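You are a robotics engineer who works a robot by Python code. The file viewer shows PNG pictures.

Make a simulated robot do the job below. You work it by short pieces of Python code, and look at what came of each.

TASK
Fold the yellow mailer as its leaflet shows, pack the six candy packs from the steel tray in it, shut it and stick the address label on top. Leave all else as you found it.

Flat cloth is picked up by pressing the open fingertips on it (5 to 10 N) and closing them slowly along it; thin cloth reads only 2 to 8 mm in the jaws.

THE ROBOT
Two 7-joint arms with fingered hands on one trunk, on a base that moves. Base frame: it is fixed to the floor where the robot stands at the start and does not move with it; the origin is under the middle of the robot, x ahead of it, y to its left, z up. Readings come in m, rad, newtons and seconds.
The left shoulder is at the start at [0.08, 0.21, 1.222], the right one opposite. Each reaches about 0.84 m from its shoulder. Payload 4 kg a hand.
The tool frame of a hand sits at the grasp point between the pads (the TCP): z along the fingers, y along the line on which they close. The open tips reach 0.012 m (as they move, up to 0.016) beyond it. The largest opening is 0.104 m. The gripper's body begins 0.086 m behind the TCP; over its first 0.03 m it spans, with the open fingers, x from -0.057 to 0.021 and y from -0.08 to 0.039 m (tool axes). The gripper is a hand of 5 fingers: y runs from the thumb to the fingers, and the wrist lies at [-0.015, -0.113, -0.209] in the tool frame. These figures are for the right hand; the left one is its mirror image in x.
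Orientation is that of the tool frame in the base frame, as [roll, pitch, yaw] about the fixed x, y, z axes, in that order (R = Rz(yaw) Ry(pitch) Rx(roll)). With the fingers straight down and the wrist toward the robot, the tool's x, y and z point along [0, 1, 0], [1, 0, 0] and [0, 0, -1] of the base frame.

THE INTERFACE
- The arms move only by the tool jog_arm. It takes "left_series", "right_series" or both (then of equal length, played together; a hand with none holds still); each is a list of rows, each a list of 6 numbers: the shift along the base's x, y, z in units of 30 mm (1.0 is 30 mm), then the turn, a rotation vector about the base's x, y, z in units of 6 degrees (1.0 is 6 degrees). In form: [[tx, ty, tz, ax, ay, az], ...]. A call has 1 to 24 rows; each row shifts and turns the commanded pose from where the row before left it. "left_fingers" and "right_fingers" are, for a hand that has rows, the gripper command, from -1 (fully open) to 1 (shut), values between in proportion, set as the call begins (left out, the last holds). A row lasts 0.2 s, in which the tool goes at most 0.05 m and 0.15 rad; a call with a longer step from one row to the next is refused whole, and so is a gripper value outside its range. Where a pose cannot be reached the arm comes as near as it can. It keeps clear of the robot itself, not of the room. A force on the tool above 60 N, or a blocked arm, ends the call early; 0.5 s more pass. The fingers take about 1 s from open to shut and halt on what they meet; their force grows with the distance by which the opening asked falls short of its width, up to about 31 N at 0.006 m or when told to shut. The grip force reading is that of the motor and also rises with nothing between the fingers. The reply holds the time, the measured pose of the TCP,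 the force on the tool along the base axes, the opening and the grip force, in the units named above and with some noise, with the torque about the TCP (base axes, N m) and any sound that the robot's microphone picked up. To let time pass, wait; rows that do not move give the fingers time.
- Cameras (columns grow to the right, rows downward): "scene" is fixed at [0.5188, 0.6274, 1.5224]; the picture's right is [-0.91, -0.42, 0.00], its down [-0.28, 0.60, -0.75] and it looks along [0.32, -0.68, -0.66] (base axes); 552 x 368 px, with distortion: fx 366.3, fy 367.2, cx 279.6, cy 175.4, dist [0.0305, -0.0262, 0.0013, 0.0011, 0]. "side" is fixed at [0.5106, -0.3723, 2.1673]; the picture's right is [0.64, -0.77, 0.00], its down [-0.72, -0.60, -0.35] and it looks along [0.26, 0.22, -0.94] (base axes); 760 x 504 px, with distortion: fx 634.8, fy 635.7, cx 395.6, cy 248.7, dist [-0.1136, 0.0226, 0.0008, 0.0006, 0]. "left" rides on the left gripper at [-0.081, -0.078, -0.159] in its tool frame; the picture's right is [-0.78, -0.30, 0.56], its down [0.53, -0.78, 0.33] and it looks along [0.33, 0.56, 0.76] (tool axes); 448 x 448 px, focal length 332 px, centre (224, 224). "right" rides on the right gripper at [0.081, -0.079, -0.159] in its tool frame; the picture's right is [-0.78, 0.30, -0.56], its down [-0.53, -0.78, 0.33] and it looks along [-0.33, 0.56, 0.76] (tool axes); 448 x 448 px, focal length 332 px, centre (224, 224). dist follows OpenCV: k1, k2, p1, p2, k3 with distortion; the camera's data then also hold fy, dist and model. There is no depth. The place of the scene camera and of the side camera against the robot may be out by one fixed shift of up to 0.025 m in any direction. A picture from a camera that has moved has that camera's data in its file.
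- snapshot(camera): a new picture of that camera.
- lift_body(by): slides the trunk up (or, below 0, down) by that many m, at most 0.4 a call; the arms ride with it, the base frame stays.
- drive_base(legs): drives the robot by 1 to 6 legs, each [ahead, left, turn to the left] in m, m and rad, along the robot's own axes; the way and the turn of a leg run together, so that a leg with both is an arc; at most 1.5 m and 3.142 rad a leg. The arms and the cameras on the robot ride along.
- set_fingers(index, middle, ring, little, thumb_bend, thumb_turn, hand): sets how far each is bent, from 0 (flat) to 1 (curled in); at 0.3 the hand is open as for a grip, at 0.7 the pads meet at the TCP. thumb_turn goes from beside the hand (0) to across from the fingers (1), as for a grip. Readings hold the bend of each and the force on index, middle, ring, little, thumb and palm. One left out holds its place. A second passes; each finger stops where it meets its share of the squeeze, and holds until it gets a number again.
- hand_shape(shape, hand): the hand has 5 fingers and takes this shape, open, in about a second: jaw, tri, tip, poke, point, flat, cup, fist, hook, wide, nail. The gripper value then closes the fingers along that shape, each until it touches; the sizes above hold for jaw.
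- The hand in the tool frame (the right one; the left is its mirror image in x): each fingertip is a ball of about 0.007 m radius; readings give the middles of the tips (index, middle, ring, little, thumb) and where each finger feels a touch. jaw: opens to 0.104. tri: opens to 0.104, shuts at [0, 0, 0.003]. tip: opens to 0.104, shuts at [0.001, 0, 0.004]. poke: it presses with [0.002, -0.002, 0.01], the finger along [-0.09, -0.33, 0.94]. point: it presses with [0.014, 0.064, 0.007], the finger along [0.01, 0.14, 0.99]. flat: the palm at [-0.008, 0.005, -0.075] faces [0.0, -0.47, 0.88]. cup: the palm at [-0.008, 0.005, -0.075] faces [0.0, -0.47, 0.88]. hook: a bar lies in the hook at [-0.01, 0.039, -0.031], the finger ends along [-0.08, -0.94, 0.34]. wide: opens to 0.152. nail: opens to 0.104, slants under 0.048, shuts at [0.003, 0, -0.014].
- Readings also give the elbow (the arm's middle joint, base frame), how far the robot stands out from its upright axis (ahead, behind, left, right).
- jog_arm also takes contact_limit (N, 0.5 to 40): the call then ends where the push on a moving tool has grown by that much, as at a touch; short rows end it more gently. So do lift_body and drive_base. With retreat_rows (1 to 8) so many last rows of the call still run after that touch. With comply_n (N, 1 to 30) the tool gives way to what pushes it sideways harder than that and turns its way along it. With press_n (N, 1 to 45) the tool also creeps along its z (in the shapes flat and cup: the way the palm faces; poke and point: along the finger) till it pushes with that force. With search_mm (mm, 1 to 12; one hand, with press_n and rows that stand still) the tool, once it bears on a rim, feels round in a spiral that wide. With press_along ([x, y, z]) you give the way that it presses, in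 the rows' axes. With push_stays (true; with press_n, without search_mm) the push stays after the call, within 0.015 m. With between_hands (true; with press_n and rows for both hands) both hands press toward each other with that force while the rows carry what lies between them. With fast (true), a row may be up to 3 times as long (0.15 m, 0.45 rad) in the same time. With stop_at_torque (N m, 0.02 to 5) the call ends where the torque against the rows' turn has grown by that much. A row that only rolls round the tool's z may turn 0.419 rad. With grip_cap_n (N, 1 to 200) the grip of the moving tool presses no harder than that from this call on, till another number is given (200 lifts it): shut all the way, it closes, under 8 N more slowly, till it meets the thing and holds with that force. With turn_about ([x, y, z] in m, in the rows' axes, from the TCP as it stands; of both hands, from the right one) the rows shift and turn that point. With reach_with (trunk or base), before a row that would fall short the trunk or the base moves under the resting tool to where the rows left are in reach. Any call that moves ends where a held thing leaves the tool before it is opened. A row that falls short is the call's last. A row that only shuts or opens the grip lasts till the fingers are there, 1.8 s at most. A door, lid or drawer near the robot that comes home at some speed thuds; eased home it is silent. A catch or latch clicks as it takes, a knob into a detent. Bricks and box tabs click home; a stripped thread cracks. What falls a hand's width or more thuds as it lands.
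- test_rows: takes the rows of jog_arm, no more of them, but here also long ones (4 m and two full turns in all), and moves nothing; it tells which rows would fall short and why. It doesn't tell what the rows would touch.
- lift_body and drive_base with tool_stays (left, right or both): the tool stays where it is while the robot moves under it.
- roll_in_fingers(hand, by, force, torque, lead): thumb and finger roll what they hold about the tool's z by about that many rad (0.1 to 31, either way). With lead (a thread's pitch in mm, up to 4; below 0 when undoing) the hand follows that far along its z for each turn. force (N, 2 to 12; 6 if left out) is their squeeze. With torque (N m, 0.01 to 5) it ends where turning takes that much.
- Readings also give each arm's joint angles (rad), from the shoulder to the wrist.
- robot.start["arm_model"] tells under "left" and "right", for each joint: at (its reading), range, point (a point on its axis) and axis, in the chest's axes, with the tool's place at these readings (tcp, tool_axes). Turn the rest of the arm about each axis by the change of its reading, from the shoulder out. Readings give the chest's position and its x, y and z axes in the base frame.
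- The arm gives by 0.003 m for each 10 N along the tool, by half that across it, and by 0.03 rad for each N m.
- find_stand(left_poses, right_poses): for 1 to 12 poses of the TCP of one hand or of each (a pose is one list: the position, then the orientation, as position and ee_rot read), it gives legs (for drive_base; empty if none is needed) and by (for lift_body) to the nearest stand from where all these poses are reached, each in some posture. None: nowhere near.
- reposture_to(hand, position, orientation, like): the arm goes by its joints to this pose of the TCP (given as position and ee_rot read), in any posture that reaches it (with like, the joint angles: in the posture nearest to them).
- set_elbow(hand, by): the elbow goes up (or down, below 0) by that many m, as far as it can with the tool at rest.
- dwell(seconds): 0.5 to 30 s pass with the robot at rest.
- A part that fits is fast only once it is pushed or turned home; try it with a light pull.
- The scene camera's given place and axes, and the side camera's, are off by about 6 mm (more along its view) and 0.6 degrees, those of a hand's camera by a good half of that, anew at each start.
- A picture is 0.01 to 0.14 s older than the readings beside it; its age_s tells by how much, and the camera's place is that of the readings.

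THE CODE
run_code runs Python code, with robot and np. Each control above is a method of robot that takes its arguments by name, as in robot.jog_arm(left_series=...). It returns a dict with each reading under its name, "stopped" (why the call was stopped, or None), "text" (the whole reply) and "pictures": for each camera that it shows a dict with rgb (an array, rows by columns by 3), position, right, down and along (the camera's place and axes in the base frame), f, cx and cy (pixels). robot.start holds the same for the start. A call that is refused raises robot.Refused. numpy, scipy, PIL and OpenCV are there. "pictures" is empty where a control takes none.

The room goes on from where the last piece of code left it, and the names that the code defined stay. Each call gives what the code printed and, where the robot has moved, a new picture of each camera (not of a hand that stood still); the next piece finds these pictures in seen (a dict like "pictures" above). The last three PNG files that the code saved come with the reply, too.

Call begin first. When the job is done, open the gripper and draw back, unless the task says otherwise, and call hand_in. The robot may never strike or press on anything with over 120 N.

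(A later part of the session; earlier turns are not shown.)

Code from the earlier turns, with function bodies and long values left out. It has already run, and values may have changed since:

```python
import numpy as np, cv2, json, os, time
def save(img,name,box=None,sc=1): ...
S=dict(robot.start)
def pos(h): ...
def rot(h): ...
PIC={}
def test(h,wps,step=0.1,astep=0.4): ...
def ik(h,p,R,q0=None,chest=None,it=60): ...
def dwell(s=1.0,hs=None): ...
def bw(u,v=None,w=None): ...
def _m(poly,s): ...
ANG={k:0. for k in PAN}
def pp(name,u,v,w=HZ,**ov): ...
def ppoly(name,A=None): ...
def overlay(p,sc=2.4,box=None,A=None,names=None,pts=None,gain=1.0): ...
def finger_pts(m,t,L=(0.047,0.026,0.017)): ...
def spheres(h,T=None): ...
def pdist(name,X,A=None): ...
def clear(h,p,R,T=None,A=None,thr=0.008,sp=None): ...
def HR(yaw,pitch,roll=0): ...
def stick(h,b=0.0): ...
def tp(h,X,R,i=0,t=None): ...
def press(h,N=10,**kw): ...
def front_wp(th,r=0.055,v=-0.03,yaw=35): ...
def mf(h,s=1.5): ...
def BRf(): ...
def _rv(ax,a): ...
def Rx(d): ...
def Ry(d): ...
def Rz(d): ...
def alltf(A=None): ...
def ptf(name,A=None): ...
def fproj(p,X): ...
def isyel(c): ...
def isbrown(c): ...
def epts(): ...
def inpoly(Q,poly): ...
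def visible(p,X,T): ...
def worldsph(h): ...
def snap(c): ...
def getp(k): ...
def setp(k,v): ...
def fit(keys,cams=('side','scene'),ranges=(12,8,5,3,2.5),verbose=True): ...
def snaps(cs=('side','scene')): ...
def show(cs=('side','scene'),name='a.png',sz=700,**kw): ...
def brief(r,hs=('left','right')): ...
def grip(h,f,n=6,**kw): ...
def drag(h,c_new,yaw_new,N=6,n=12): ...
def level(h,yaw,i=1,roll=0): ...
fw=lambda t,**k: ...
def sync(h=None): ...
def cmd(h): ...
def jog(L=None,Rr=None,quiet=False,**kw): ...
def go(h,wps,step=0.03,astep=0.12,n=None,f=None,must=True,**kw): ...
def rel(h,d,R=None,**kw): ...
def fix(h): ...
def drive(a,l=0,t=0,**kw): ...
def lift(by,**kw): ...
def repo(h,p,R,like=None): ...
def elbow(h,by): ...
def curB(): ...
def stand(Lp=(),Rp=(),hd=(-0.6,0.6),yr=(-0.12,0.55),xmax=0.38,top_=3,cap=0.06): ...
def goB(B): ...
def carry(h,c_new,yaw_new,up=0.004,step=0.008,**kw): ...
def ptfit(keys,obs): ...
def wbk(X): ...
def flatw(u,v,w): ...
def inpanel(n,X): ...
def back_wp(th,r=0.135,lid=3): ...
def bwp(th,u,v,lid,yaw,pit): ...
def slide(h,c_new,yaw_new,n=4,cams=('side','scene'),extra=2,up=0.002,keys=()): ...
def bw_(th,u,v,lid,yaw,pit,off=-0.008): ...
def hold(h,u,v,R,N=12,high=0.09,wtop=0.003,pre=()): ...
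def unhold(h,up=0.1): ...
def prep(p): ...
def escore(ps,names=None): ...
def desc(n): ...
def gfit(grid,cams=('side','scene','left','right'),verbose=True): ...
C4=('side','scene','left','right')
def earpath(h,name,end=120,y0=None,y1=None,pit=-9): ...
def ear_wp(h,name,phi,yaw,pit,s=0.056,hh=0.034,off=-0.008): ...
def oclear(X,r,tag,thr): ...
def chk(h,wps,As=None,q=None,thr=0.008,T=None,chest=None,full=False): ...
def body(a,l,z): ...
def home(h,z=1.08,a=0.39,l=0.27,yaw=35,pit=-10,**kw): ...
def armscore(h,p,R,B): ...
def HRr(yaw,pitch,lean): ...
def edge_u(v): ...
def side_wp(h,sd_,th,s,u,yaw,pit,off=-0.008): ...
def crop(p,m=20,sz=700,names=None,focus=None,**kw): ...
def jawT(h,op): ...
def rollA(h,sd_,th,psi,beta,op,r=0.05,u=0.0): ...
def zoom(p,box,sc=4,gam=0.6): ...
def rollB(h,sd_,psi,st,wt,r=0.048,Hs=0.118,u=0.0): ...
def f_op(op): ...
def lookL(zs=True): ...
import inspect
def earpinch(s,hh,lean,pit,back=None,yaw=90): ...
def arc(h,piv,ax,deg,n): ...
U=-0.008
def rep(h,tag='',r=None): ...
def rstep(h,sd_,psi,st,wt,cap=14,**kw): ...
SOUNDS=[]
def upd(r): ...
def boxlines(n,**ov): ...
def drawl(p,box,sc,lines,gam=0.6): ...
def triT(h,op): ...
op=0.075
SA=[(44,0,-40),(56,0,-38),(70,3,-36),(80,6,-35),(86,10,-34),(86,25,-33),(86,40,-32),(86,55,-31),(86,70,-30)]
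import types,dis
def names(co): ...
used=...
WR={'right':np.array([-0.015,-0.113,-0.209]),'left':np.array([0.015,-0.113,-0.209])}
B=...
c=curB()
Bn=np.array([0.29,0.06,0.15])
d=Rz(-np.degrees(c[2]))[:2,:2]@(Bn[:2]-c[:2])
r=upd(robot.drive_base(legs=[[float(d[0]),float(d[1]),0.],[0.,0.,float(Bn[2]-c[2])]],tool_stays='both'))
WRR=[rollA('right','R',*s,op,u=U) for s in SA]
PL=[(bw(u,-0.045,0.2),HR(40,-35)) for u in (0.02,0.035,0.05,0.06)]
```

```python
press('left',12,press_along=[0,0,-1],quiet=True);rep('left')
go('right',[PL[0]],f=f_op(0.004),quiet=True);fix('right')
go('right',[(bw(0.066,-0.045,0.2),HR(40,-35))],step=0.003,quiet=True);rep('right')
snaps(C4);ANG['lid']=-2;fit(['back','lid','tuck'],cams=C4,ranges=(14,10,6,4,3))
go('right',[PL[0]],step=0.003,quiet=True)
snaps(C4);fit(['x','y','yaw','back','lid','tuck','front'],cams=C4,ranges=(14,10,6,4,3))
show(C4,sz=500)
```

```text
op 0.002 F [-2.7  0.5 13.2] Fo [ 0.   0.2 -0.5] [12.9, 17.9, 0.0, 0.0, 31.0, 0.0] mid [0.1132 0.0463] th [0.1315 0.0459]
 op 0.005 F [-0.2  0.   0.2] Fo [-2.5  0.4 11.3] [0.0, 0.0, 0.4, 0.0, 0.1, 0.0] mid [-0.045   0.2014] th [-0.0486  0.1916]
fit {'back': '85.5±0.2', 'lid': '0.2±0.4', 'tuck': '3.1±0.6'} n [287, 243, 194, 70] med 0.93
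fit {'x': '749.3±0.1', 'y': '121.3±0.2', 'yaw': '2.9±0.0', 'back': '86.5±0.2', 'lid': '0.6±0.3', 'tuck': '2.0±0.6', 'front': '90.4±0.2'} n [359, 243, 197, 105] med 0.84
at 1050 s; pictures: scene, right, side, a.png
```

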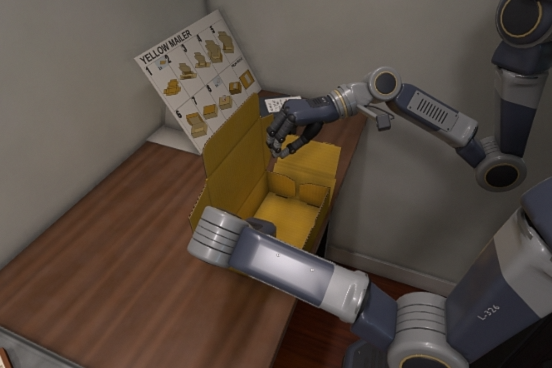

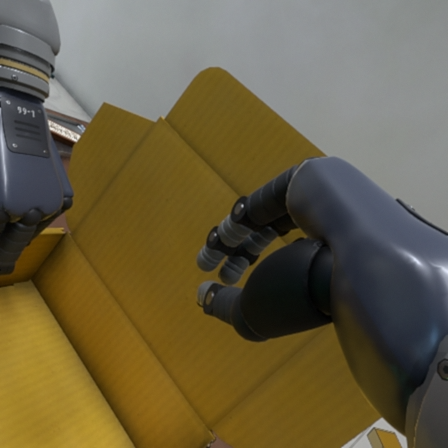

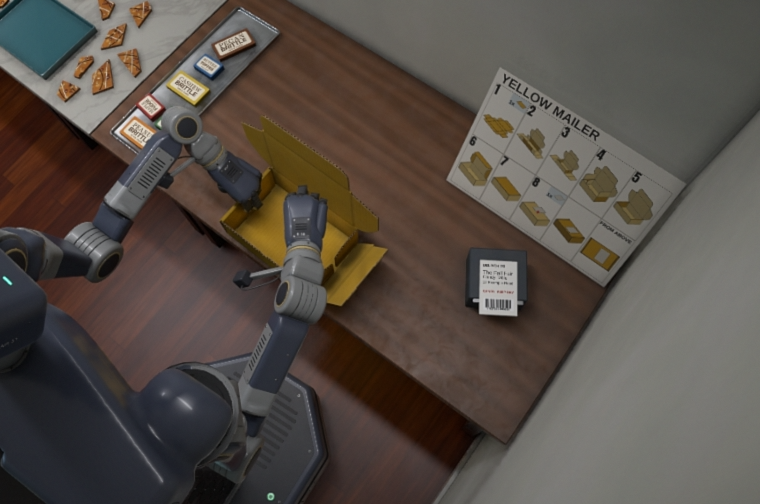

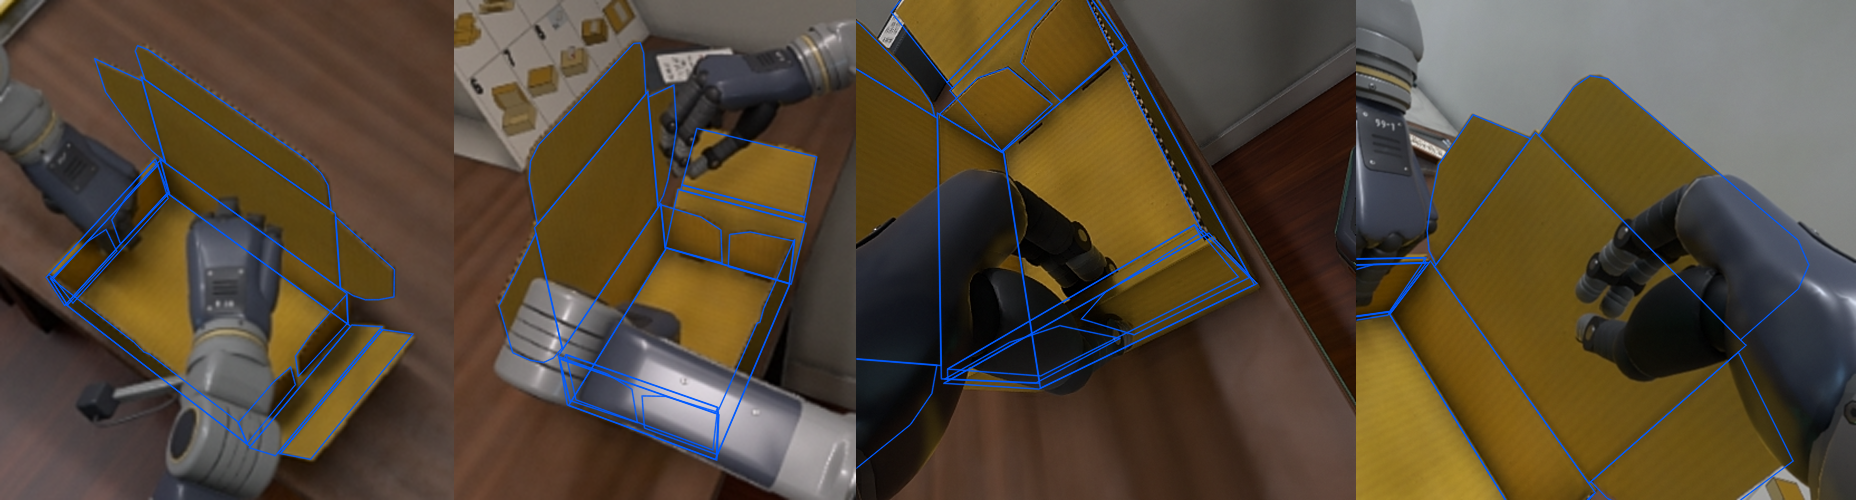

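```python
op=0.075
SA=[(42,0,-38),(56,0,-36),(70,3,-35),(80,6,-34),(85,10,-34)]
WRR=[rollA('right','R',*s,op,u=U) for s in SA]
w0=WRR[0][0]
path=[(bw(-0.03,-0.15,0.22),HR(70,-33)),(bw(-0.02,-0.285,0.19),HR(90,-38)),(bw(-0.018,-0.285,0.1),HR(90,-38)),w0]
chk('right',path,T=triT('right',op),thr=0.015)
test('right',path)
```

```text
0 [ 0.727 -0.03   1.08 ]  q4 1.9 q6 -1.6 {}
1 [ 0.744 -0.164  1.05 ]  q4 1.2 q6 -2.0 {}
2 [ 0.746 -0.164  0.96 ]  q4 0.9 q6 -2.0 {}
3 [ 0.744 -0.142  0.918]  q4 0.8 q6 -1.9 {}
every row is in reach
right fingertips at the last pose, as now bent (base frame): [[0.735, -0.133, 0.92], [0.753, -0.132, 0.92], [0.771, -0.18, 0.957], [0.784, -0.184, 0.962], [0.744, -0.148, 0.909]]
at 1050 s; pictures: scene, side
```

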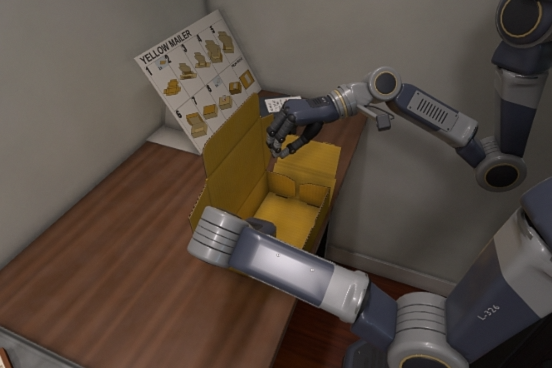

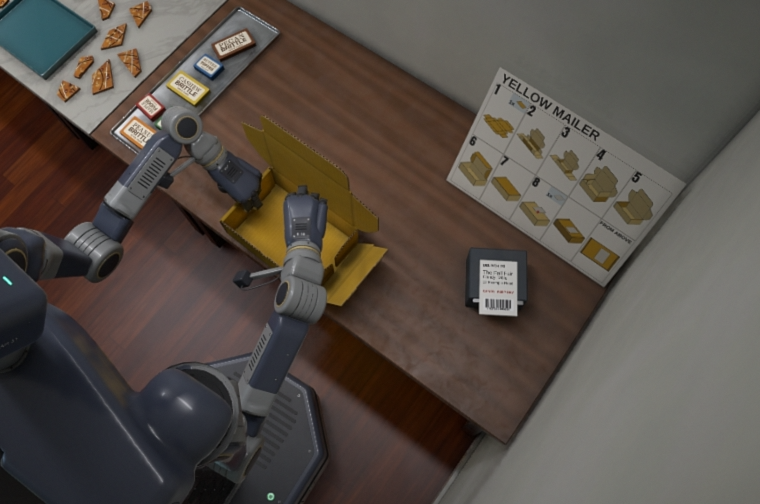

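```python
go('right',path[:3],f=f_op(op),quiet=True);fix('right')
go('right',path[3:],step=0.01,quiet=True)
for w,a in WRR[1:]:
    r=go('right',w,step=0.004,astep=0.03,quiet=True)
    if rep('right',str(a),r)>7: break
snaps(C4);ANG.update(sideR=86,spR=4,inR=4);fit(['x','y','yaw','back','lid','front','sideR','inR','feR','beR'],cams=C4,ranges=(8,6,4,3,2))
show(C4,sz=500)
```

```text
{'sideR': 56, 'spR': 0.0, 'inR': 0.0} op 0.076 F [-0.  -0.3  0.3] Fo [-1.2  0.9 11.4] [0.0, 0.1, 0.0, 0.1, 0.0, 0.1] mid [-0.2004  0.1025] th [-0.2736  0.0493]
{'sideR': 70, 'spR': 1.5, 'inR': 1.5} op 0.076 F [-0.2 -0.5  0. ] Fo [-2.1  0.8 12.7] [0.1, 0.2, 0.1, 0.0, 0.0, 0.0] mid [-0.17    0.1213] th [-0.244   0.0692]
{'sideR': 80, 'spR': 3.0, 'inR': 3.0} op 0.076 F [ 0.1 -0.1  0.3] Fo [ 0.8  0.4 13.3] [0.0, 0.5, 0.0, 0.0, 0.0, 0.0] mid [-0.1452  0.1291] th [-0.2206  0.0791]
{'sideR': 85, 'spR': 5.0, 'inR': 5.0} op 0.076 F [0.2 0.1 0. ] Fo [-1.8  1.2 12.9] [0.0, 0.5, 0.0, 0.1, 0.0, 0.1] mid [-0.1336  0.1308] th [-0.2085  0.0812]
fit {'x': '749.5±0.1', 'y': '121.5±0.2', 'yaw': '2.9±0.0', 'back': '86.4±0.2', 'lid': '0.9±0.3', 'front': '90.3±0.1', 'sideR': '90.1±0.4', 'inR': '-5.1±0.9', 'feR': '93.0±0.8', 'beR': '91.3±0.5'} n [341, 289, 216, 126] med 0.69
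at 1066 s; pictures: scene, right, side, a.png
```

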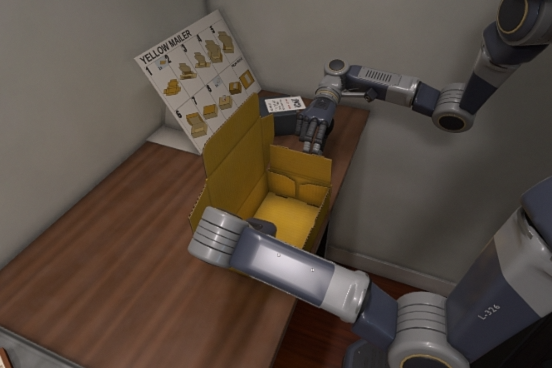

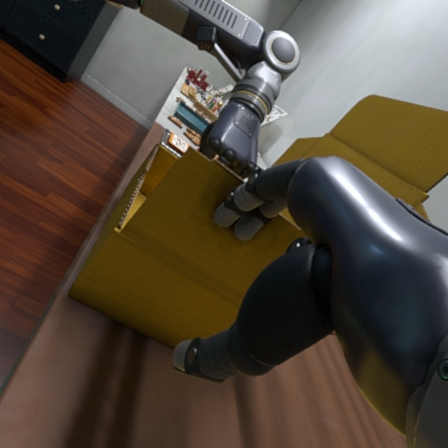

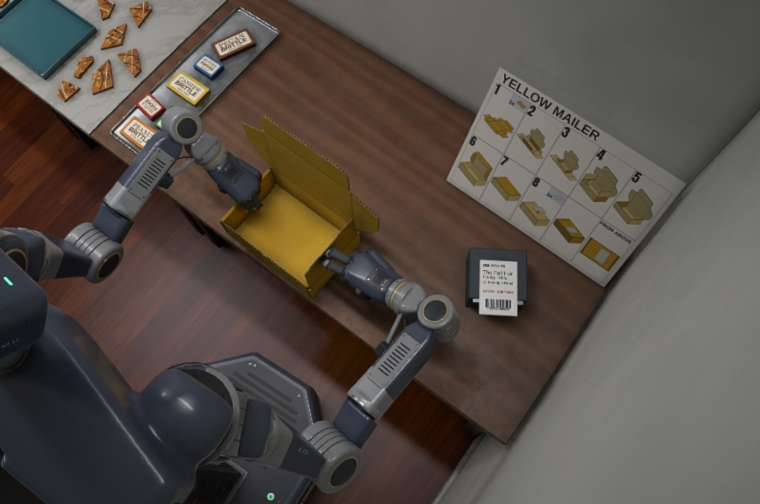

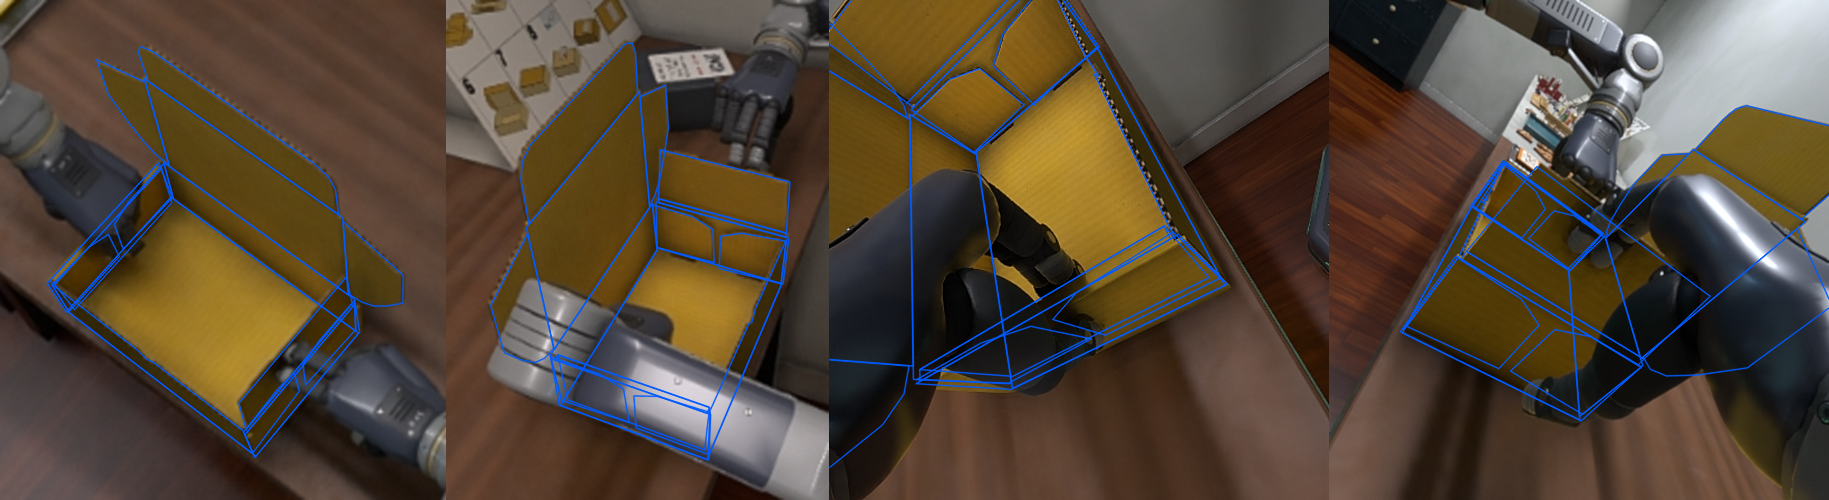

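```python
for s in [(89,12,-34),(89,25,-33),(89,40,-32),(89,55,-31),(89,68,-30)]:
    w,a=rollA('right','R',*s,op,u=U)
    r=go('right',w,step=0.003,astep=0.03,quiet=True)
    if rep('right',str(s),r)>7: break
snaps(C4);ANG.update(sideR=90,spR=33,inR=33);fit(['x','y','yaw','back','lid','front','sideR','inR','feR','beR'],cams=C4,ranges=(8,6,4,3,2))
show(C4,sz=500)
save(zoom(PIC['left'],(30,0,280,180),5,0.55),'b.png')
```

```text
(89, 12, -34) op 0.076 F [-0.1 -0.9 -0.2] Fo [-1.8  1.5 13. ] [1.1, 0.1, 0.0, 0.0, 0.0, 0.1] mid [-0.1197  0.1316] th [-0.1946  0.082 ]
(89, 25, -33) op 0.076 F [ 0.3 -2.1  0.2] Fo [ 0.5  2.  12.9] [1.9, 0.1, 0.0, 0.1, 0.0, 0.1] mid [-0.1099  0.1292] th [-0.1855  0.0806]
(89, 40, -32) op 0.075 F [-0.1 -2.4  0.8] Fo [ 0.6  1.1 12.5] [2.0, 0.3, 0.1, 0.0, 0.1, 0.1] mid [-0.0962  0.1241] th [-0.1726  0.0769]
(89, 55, -31) op 0.074 F [ 0.1 -2.1  1.4] Fo [ 0.7  1.1 12. ] [0.1, 2.5, 0.1, 0.0, 0.0, 0.1] mid [-0.0852  0.1163] th [-0.162  0.071]
(89, 68, -30) op 0.076 F [-0.6 -1.5  1.5] Fo [ 0.6  1.2 12.5] [0.0, 1.8, 0.0, 0.0, 0.1, 0.0] mid [-0.0764  0.1069] th [-0.1544  0.0617]
fit {'x': '749.5±0.1', 'y': '120.9±0.2', 'yaw': '3.0±0.0', 'back': '86.6±0.2', 'lid': '0.5±0.3', 'front': '91.0±0.2', 'sideR': '90.1±0.2', 'inR': '34.4±0.5', 'feR': '93.7±1.0', 'beR': '93.1±0.6'} n [339, 253, 222, 144] med 0.69
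at 1075 s; pictures: scene, right, side, a.png, b.png
```

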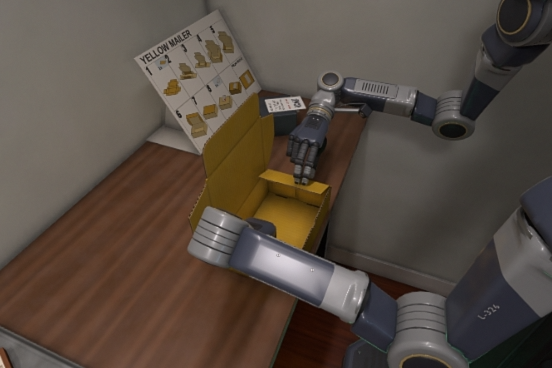

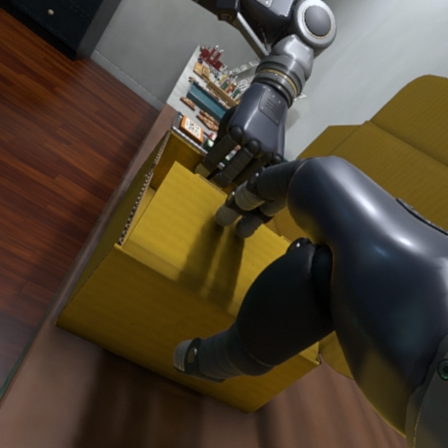

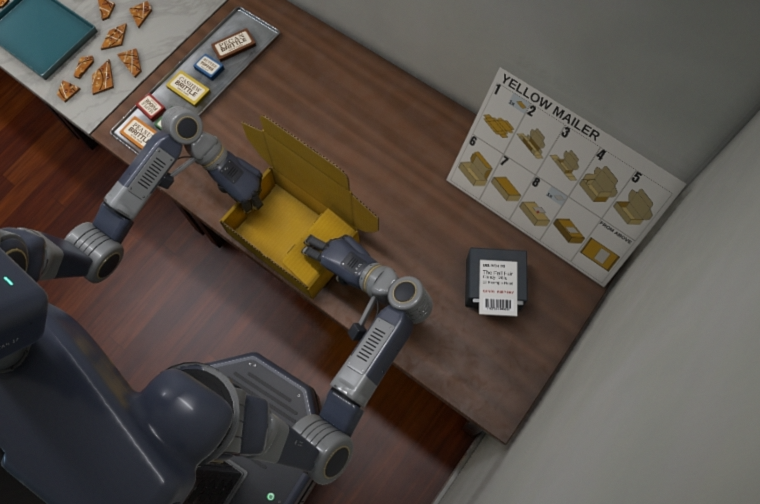

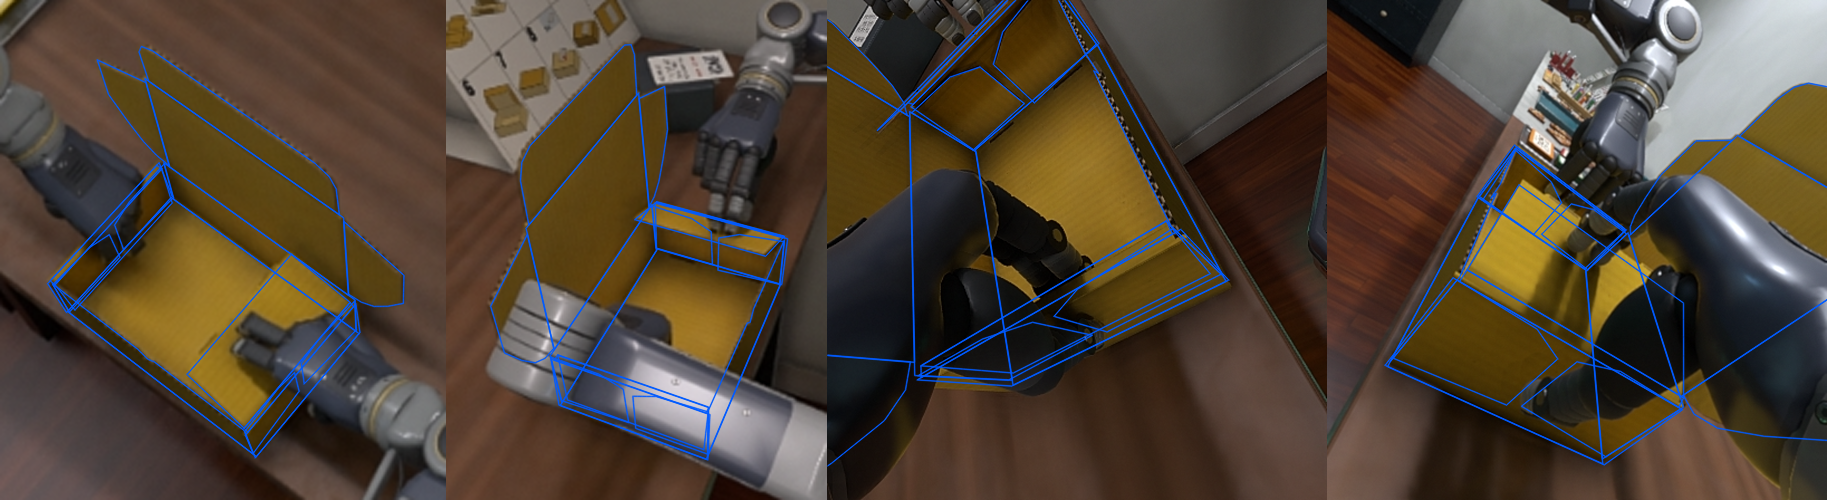

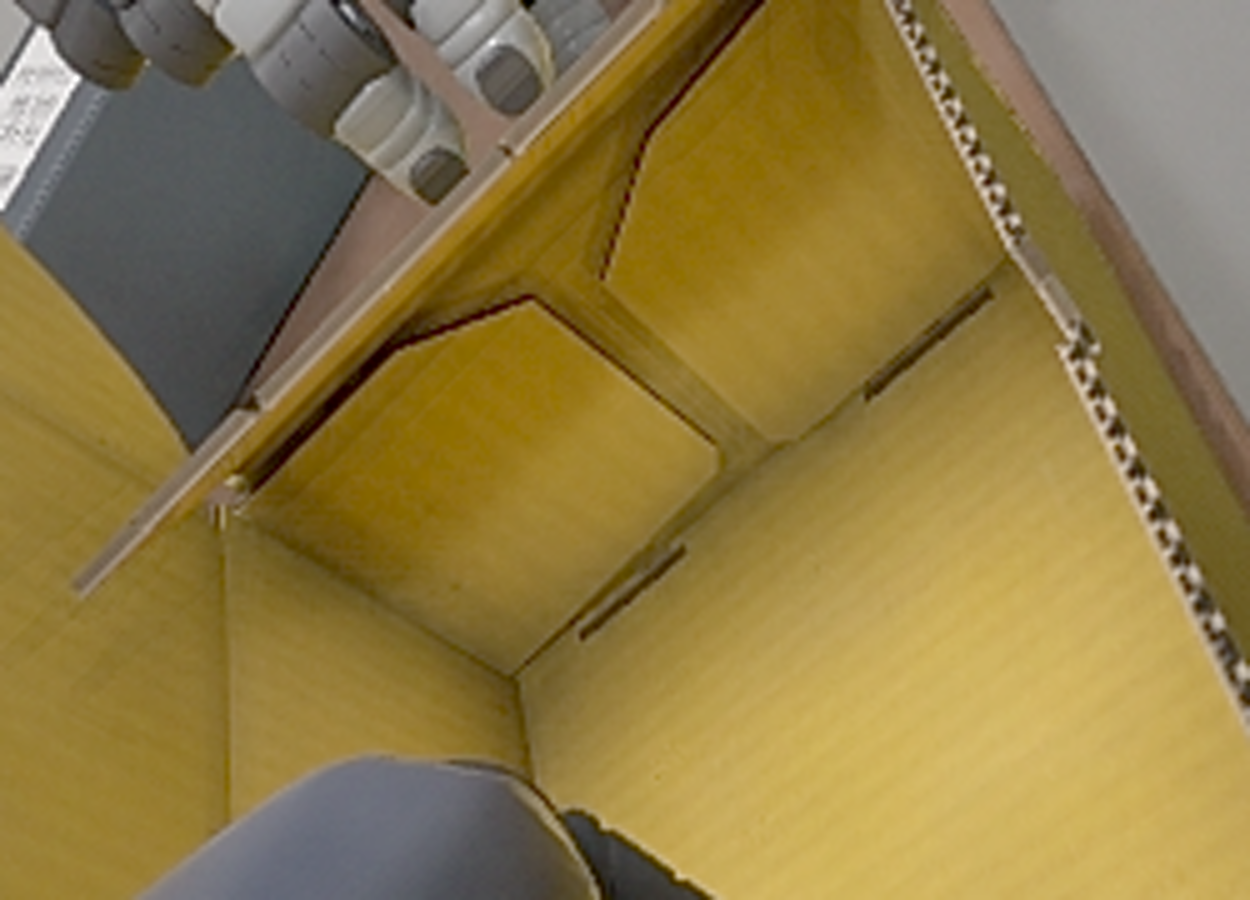

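```python
ok=True
for psi,st,wt,rr in [(76,.150,.055,.046),(84,.143,.052,.045),(92,.138,.05,.044),(101,.135,.049,.042),(111,.134,.048,.040),(122,.134,.048,.038),(134,.1335,.048,.036),(146,.133,.048,.034),(158,.133,.048,.032),(168,.1325,.048,.030)]:
    if not rstep('right','R',psi,st,wt,u=U,r=rr,cap=6): ok=False;break
snaps(C4);ANG.update(sideR=89,spR=psi/2,inR=psi/2);fit(['x','y','yaw','back','lid','front','sideR','inR'],cams=C4,ranges=(8,6,4,3,2))
show(C4,sz=500)
save(zoom(PIC['left'],(30,0,280,180),5,0.55),'b.png')
```

```text
76 (0.070) op 0.072 F [0.  0.1 2.4] Fo [-0.1  0.9 13. ] [0.1, 2.1, 0.0, 0.1, 0.0, 0.0] mid [-0.0742  0.0949] th [-0.1505  0.0547]
84 (0.063) op 0.064 F [ 0.5 -0.1  1.5] Fo [ 0.7  0.2 12.6] [0.2, 1.4, 0.0, 0.0, 0.1, 0.1] mid [-0.0738  0.0893] th [-0.1427  0.0535]
92 (0.057) op 0.058 F [0.7 0.1 2. ] Fo [-0.4  1.2 12.8] [0.1, 1.8, 0.0, 0.0, 0.0, 0.1] mid [-0.0713  0.082 ] th [-0.1366  0.0507]
101 (0.051) op 0.051 F [-0.5  0.4  1.8] Fo [-1.1  0.8 12.7] [0.1, 2.0, 0.0, 0.0, 0.0, 0.0] mid [-0.0732  0.0766] th [-0.1337  0.051 ]
111 (0.045) op 0.046 F [0.5 1.  1.6] Fo [-1.1  0.4 13.1] [0.5, 1.3, 0.0, 0.0, 0.0, 0.1] mid [-0.0754  0.0681] th [-0.1327  0.048 ]
122 (0.040) op 0.038 F [-0.6 -0.2  2.7] Fo [-1.7  0.9 12.7] [1.1, 1.5, 0.1, 0.1, 2.3, 0.0] mid [-0.0794  0.0609] th [-0.1298  0.0475]
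134 (0.033) op 0.036 F [-0.1  0.6  2.8] Fo [-1.6  1.1 13. ] [1.9, 1.5, 0.1, 0.0, 2.9, 0.0] mid [-0.0833  0.0566] th [-0.1308  0.0478]
146 (0.026) op 0.031 F [0.5 1.8 1.8] Fo [-1.4  0.4 11.4] [2.3, 1.0, 0.0, 0.0, 2.3, 0.0] mid [-0.0878  0.0525] th [-0.1296  0.0496]
158 (0.020) op 0.026 F [-0.3  2.1  0.6] Fo [-1.1  0.  11.5] [2.5, 1.6, 0.0, 0.0, 2.7, 0.1] mid [-0.0913  0.0481] th [-0.1281  0.0491]
168 (0.014) op 0.022 F [-0.8  3.6 -0.3] Fo [-1.3 -0.5 11.6] [2.5, 1.7, 0.1, 0.0, 1.8, 0.0] mid [-0.0971  0.0476] th [-0.1299  0.0504]
fit {'x': '749.6±0.1', 'y': '120.5±0.2', 'yaw': '3.0±0.0', 'back': '86.7±0.2', 'lid': '0.8±0.3', 'front': '90.4±0.2', 'sideR': '87.3±0.3', 'inR': '70.2±1.1'} n [316, 221, 123, 166] med 0.66
at 1092 s; pictures: scene, right, side, a.png, b.png
```

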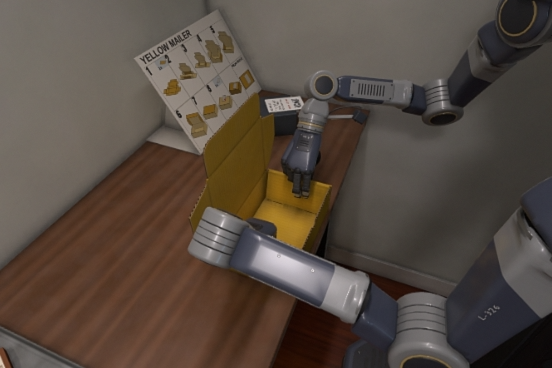

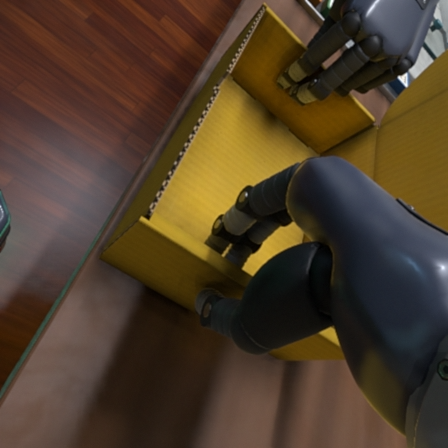

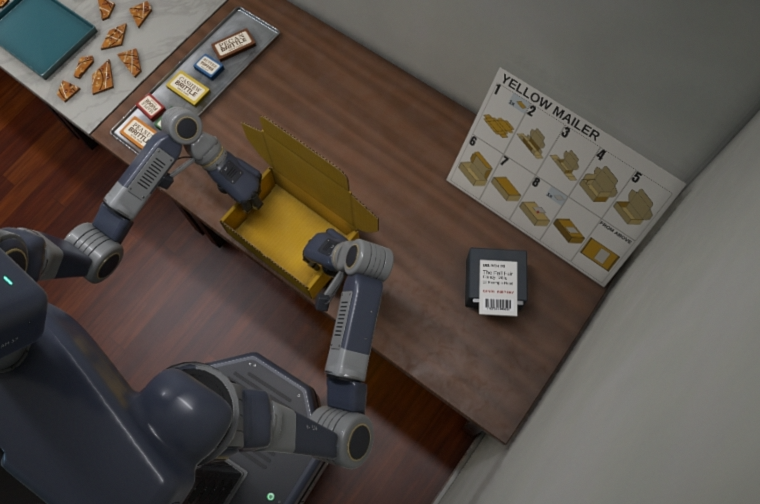

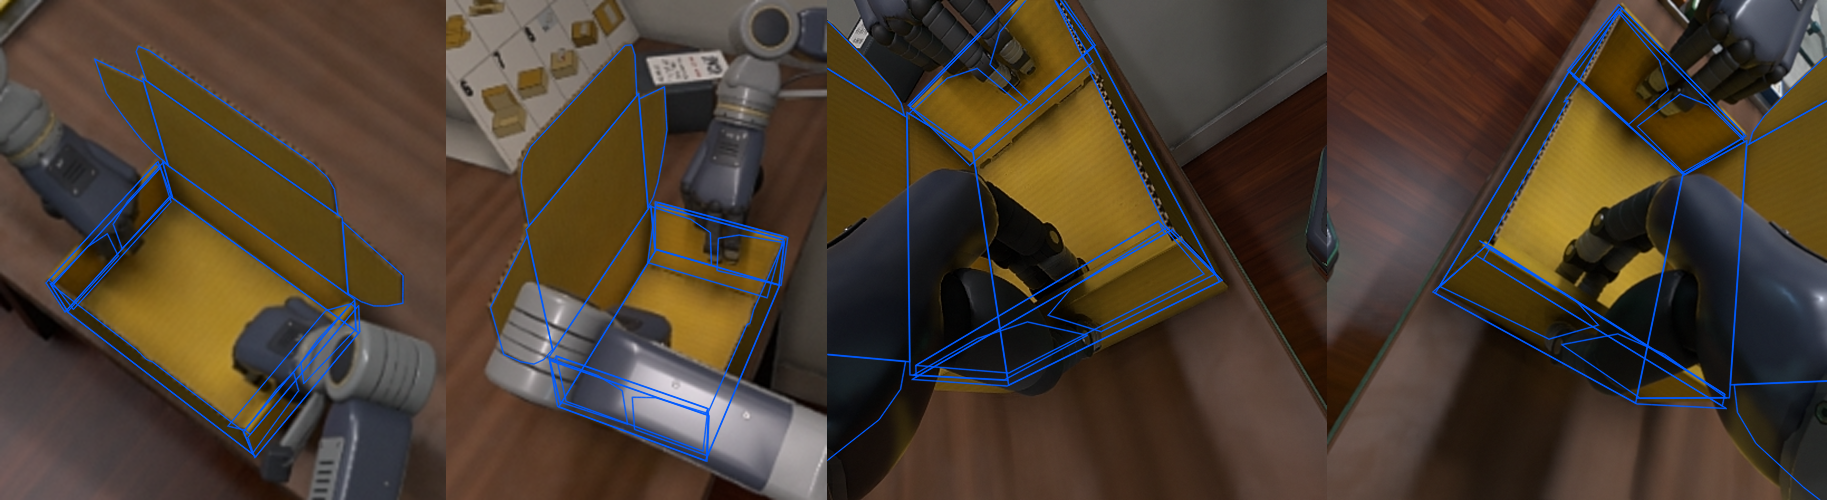

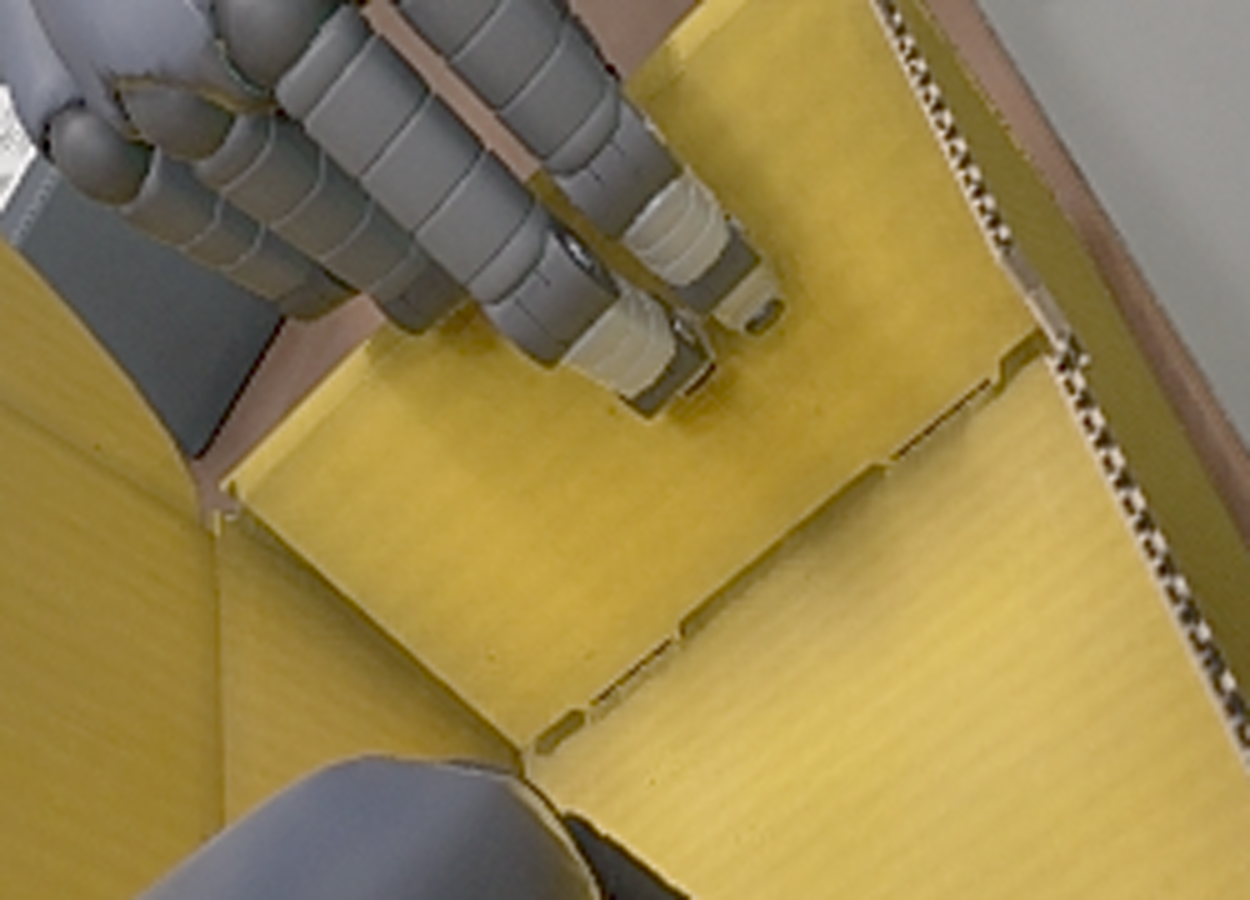

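```python
SOUNDS.clear()
r=go('right',(bw(-0.012,-0.1175,0.051),HR(90,-2)),step=0.002,astep=0.02,f=f_op(0.004),grip_cap_n=14,quiet=True);rep('right','close')
r=go('right',(bw(-0.012,-0.119,0.049),HR(90,-2)),step=0.001,n=5,astep=0.02,grip_cap_n=14,quiet=True);rep('right','close')
r=grip('right',f_op(0.004),n=4,grip_cap_n=7,quiet=True);rep('right','ease')
for k in range(16):
    if SOUNDS: break
    r=rel('right',(0,0,-0.002),step=0.001,quiet=True)
    F=rep('right',k)
    if F>27: break
snaps(C4)
save(zoom(PIC['left'],(30,0,280,180),5,0.55),'b.png')
```

```text
close op 0.018 F [-2.3  0.4  1.1] Fo [-0.2  0.  11.2] [5.3, 4.0, 0.0, 0.0, 10.6, 0.0] mid [-0.0988  0.0471] th [-0.1282  0.0477]
close op 0.018 F [-1.9  1.8  5.5] Fo [-0.7 -0.4 12.4] [6.9, 5.3, 0.1, 0.0, 10.6, 0.1] mid [-0.0991  0.0469] th [-0.1285  0.0473]
ease op 0.018 F [-2.9  2.6  4.3] Fo [-0.6 -0.6 12.2] [4.3, 3.1, 0.0, 0.0, 4.6, 0.0] mid [-0.0996  0.0461] th [-0.1298  0.048 ]
0 op 0.019 F [-3.1  2.   8.4] Fo [-0.1 -1.1 12.5] [4.9, 3.7, 0.0, 0.0, 5.5, 0.0] mid [-0.0982  0.0469] th [-0.1292  0.0476]
1 op 0.019 F [-3.7  2.9 10.5] Fo [-0.2 -1.1 12.1] [5.4, 4.1, 0.0, 0.0, 5.8, 0.1] mid [-0.1     0.0471] th [-0.1292  0.0476]
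2 op 0.018 F [-3.1  2.7 12.1] Fo [-0.1 -0.9 11.9] [5.6, 4.4, 0.0, 0.0, 5.3, 0.1] mid [-0.1005  0.0456] th [-0.1293  0.0446]
3 op 0.018 F [-2.5  3.3 14.5] Fo [-0.1 -1.  12.1] [6.4, 5.0, 0.0, 0.0, 5.3, 0.0] mid [-0.1005  0.0452] th [-0.1292  0.0442]
4 op 0.019 F [-1.8  3.3 16.1] Fo [ 0.2 -1.1 11.8] [7.2, 5.2, 0.0, 0.0, 5.9, 0.1] mid [-0.0998  0.0433] th [-0.1304  0.0421]
5 op 0.020 F [-2.5  4.  17.2] Fo [ 2.3 -1.3 11.3] [7.4, 5.4, 0.0, 0.1, 6.3, 0.0] mid [-0.0987  0.0428] th [-0.1293  0.0416]
6 op 0.020 F [-2.1  3.5 17.8] Fo [ 2.2 -2.  11.2] [7.8, 5.7, 0.1, 0.1, 6.7, 0.0] mid [-0.0994  0.0414] th [-0.13    0.0402]
7 op 0.020 F [-1.5  3.6 18.4] Fo [ 2.4 -2.1 11.7] [8.1, 6.2, 0.0, 0.0, 6.9, 0.0] mid [-0.0983  0.0399] th [-0.1306  0.039 ]
8 op 0.020 F [-1.9  3.3 19.3] Fo [ 2.6 -2.1 11.3] [8.5, 6.5, 0.0, 0.0, 7.2, 0.0] mid [-0.0962  0.0378] th [-0.1285  0.0369]
9 op 0.020 F [-0.6  4.5 21.5] Fo [ 2.6 -2.9 11.6] [9.0, 6.9, 0.0, 0.0, 7.1, 0.0] mid [-0.0981  0.0371] th [-0.1304  0.0361]
10 op 0.020 F [-0.1  4.2 25.4] Fo [ 3.4 -2.7 11.6] [8.4, 6.2, 8.0, 0.1, 7.5, 0.2] mid [-0.0965  0.0365] th [-0.1288  0.0355]
11 op 0.020 F [ 0.6  5.2 29. ] Fo [ 2.3 -2.4 12.9] [8.1, 5.7, 14.1, 0.0, 7.3, 0.0] mid [-0.097   0.0353] th [-0.1303  0.0337]
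at 1110 s; pictures: scene, right, side, b.png
```

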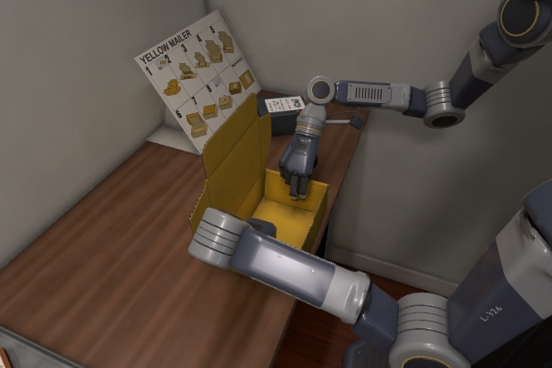

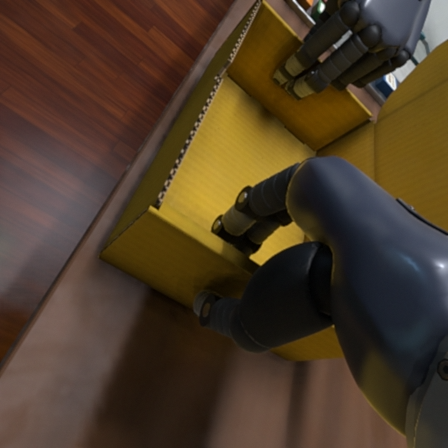

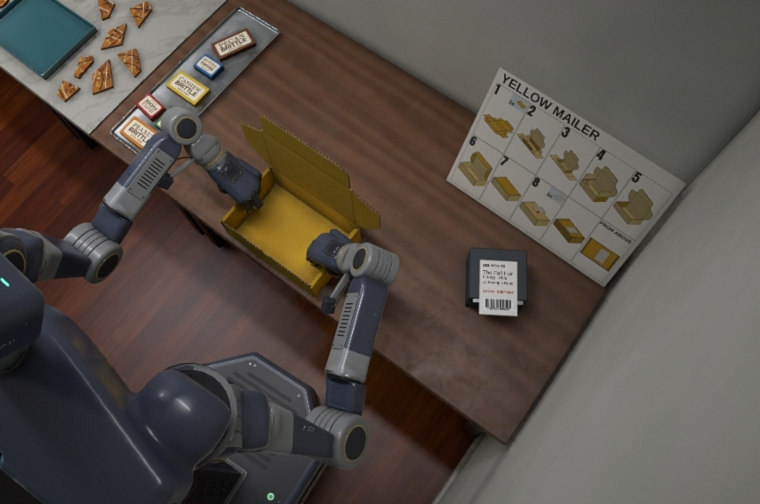

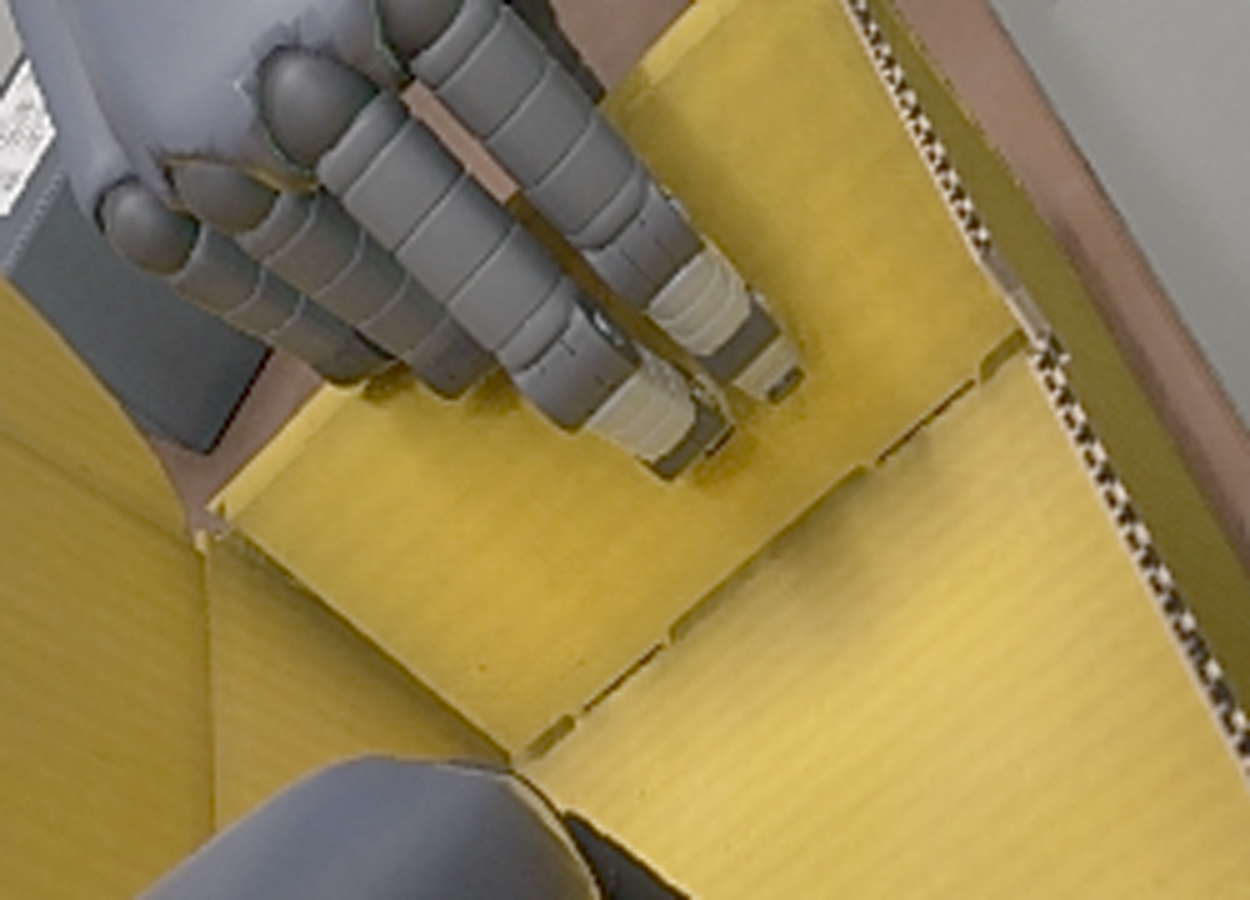

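```python
for k in range(12):
    F=S['right_mean force'][2]
    if F<2: break
    rel('right',(0,0,float(np.clip(F*0.0004,0.001,0.005))),step=0.001,quiet=True);rep('right','up')
for cap in (16,23,30):
    r=grip('right',1,n=6,grip_cap_n=cap,quiet=True);rep('right',cap)
    if SOUNDS: break
snaps(C4)
save(zoom(PIC['left'],(30,0,280,180),5,0.55),'b.png')
```

```text
up op 0.021 F [-0.6  5.6 18.9] Fo [ 1.  -2.7 11.4] [7.4, 5.5, 8.4, 0.0, 5.8, 0.0] mid [-0.0973  0.0356] th [-0.1306  0.0342]
up op 0.020 F [0.7 4.3 7.8] Fo [-0.1 -1.7 12.3] [5.9, 5.2, 0.1, 0.1, 4.9, 0.0] mid [-0.0966  0.0366] th [-0.1289  0.035 ]
up op 0.020 F [1.3 6.  3.9] Fo [-0.2 -1.8 12.7] [5.9, 5.4, 0.0, 0.0, 4.1, 0.0] mid [-0.096   0.0353] th [-0.1295  0.0355]
up op 0.019 F [-0.1  5.5  2.2] Fo [ 0.  -1.8 12.3] [5.5, 5.1, 0.1, 0.1, 4.0, 0.0] mid [-0.0984  0.0365] th [-0.132   0.0367]
up op 0.019 F [-0.2  5.9  0.3] Fo [-0.2 -1.5 13.1] [4.9, 5.1, 0.0, 0.0, 3.9, 0.0] mid [-0.0986  0.0369] th [-0.1322  0.0372]
16 op 0.019 F [ 0.3  5.8 -0. ] Fo [-0.3 -2.  12.9] [8.6, 8.0, 0.0, 0.1, 10.8, 0.0] mid [-0.0998  0.0379] th [-0.1311  0.0383]
23 op 0.017 F [-0.7  6.   0.4] Fo [-0.5 -1.7 13.3] [11.7, 11.1, 0.0, 0.0, 17.3, 0.1] mid [-0.0975  0.0368] th [-0.129   0.0363]
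30 op 0.014 F [1.1 5.  0. ] Fo [-0.1 -1.6 13.9] [13.1, 11.9, 9.4, 0.0, 24.3, 0.0] mid [-0.1015  0.0369] th [-0.1275  0.0376]
at 1123 s; pictures: scene, right, side, b.png
```

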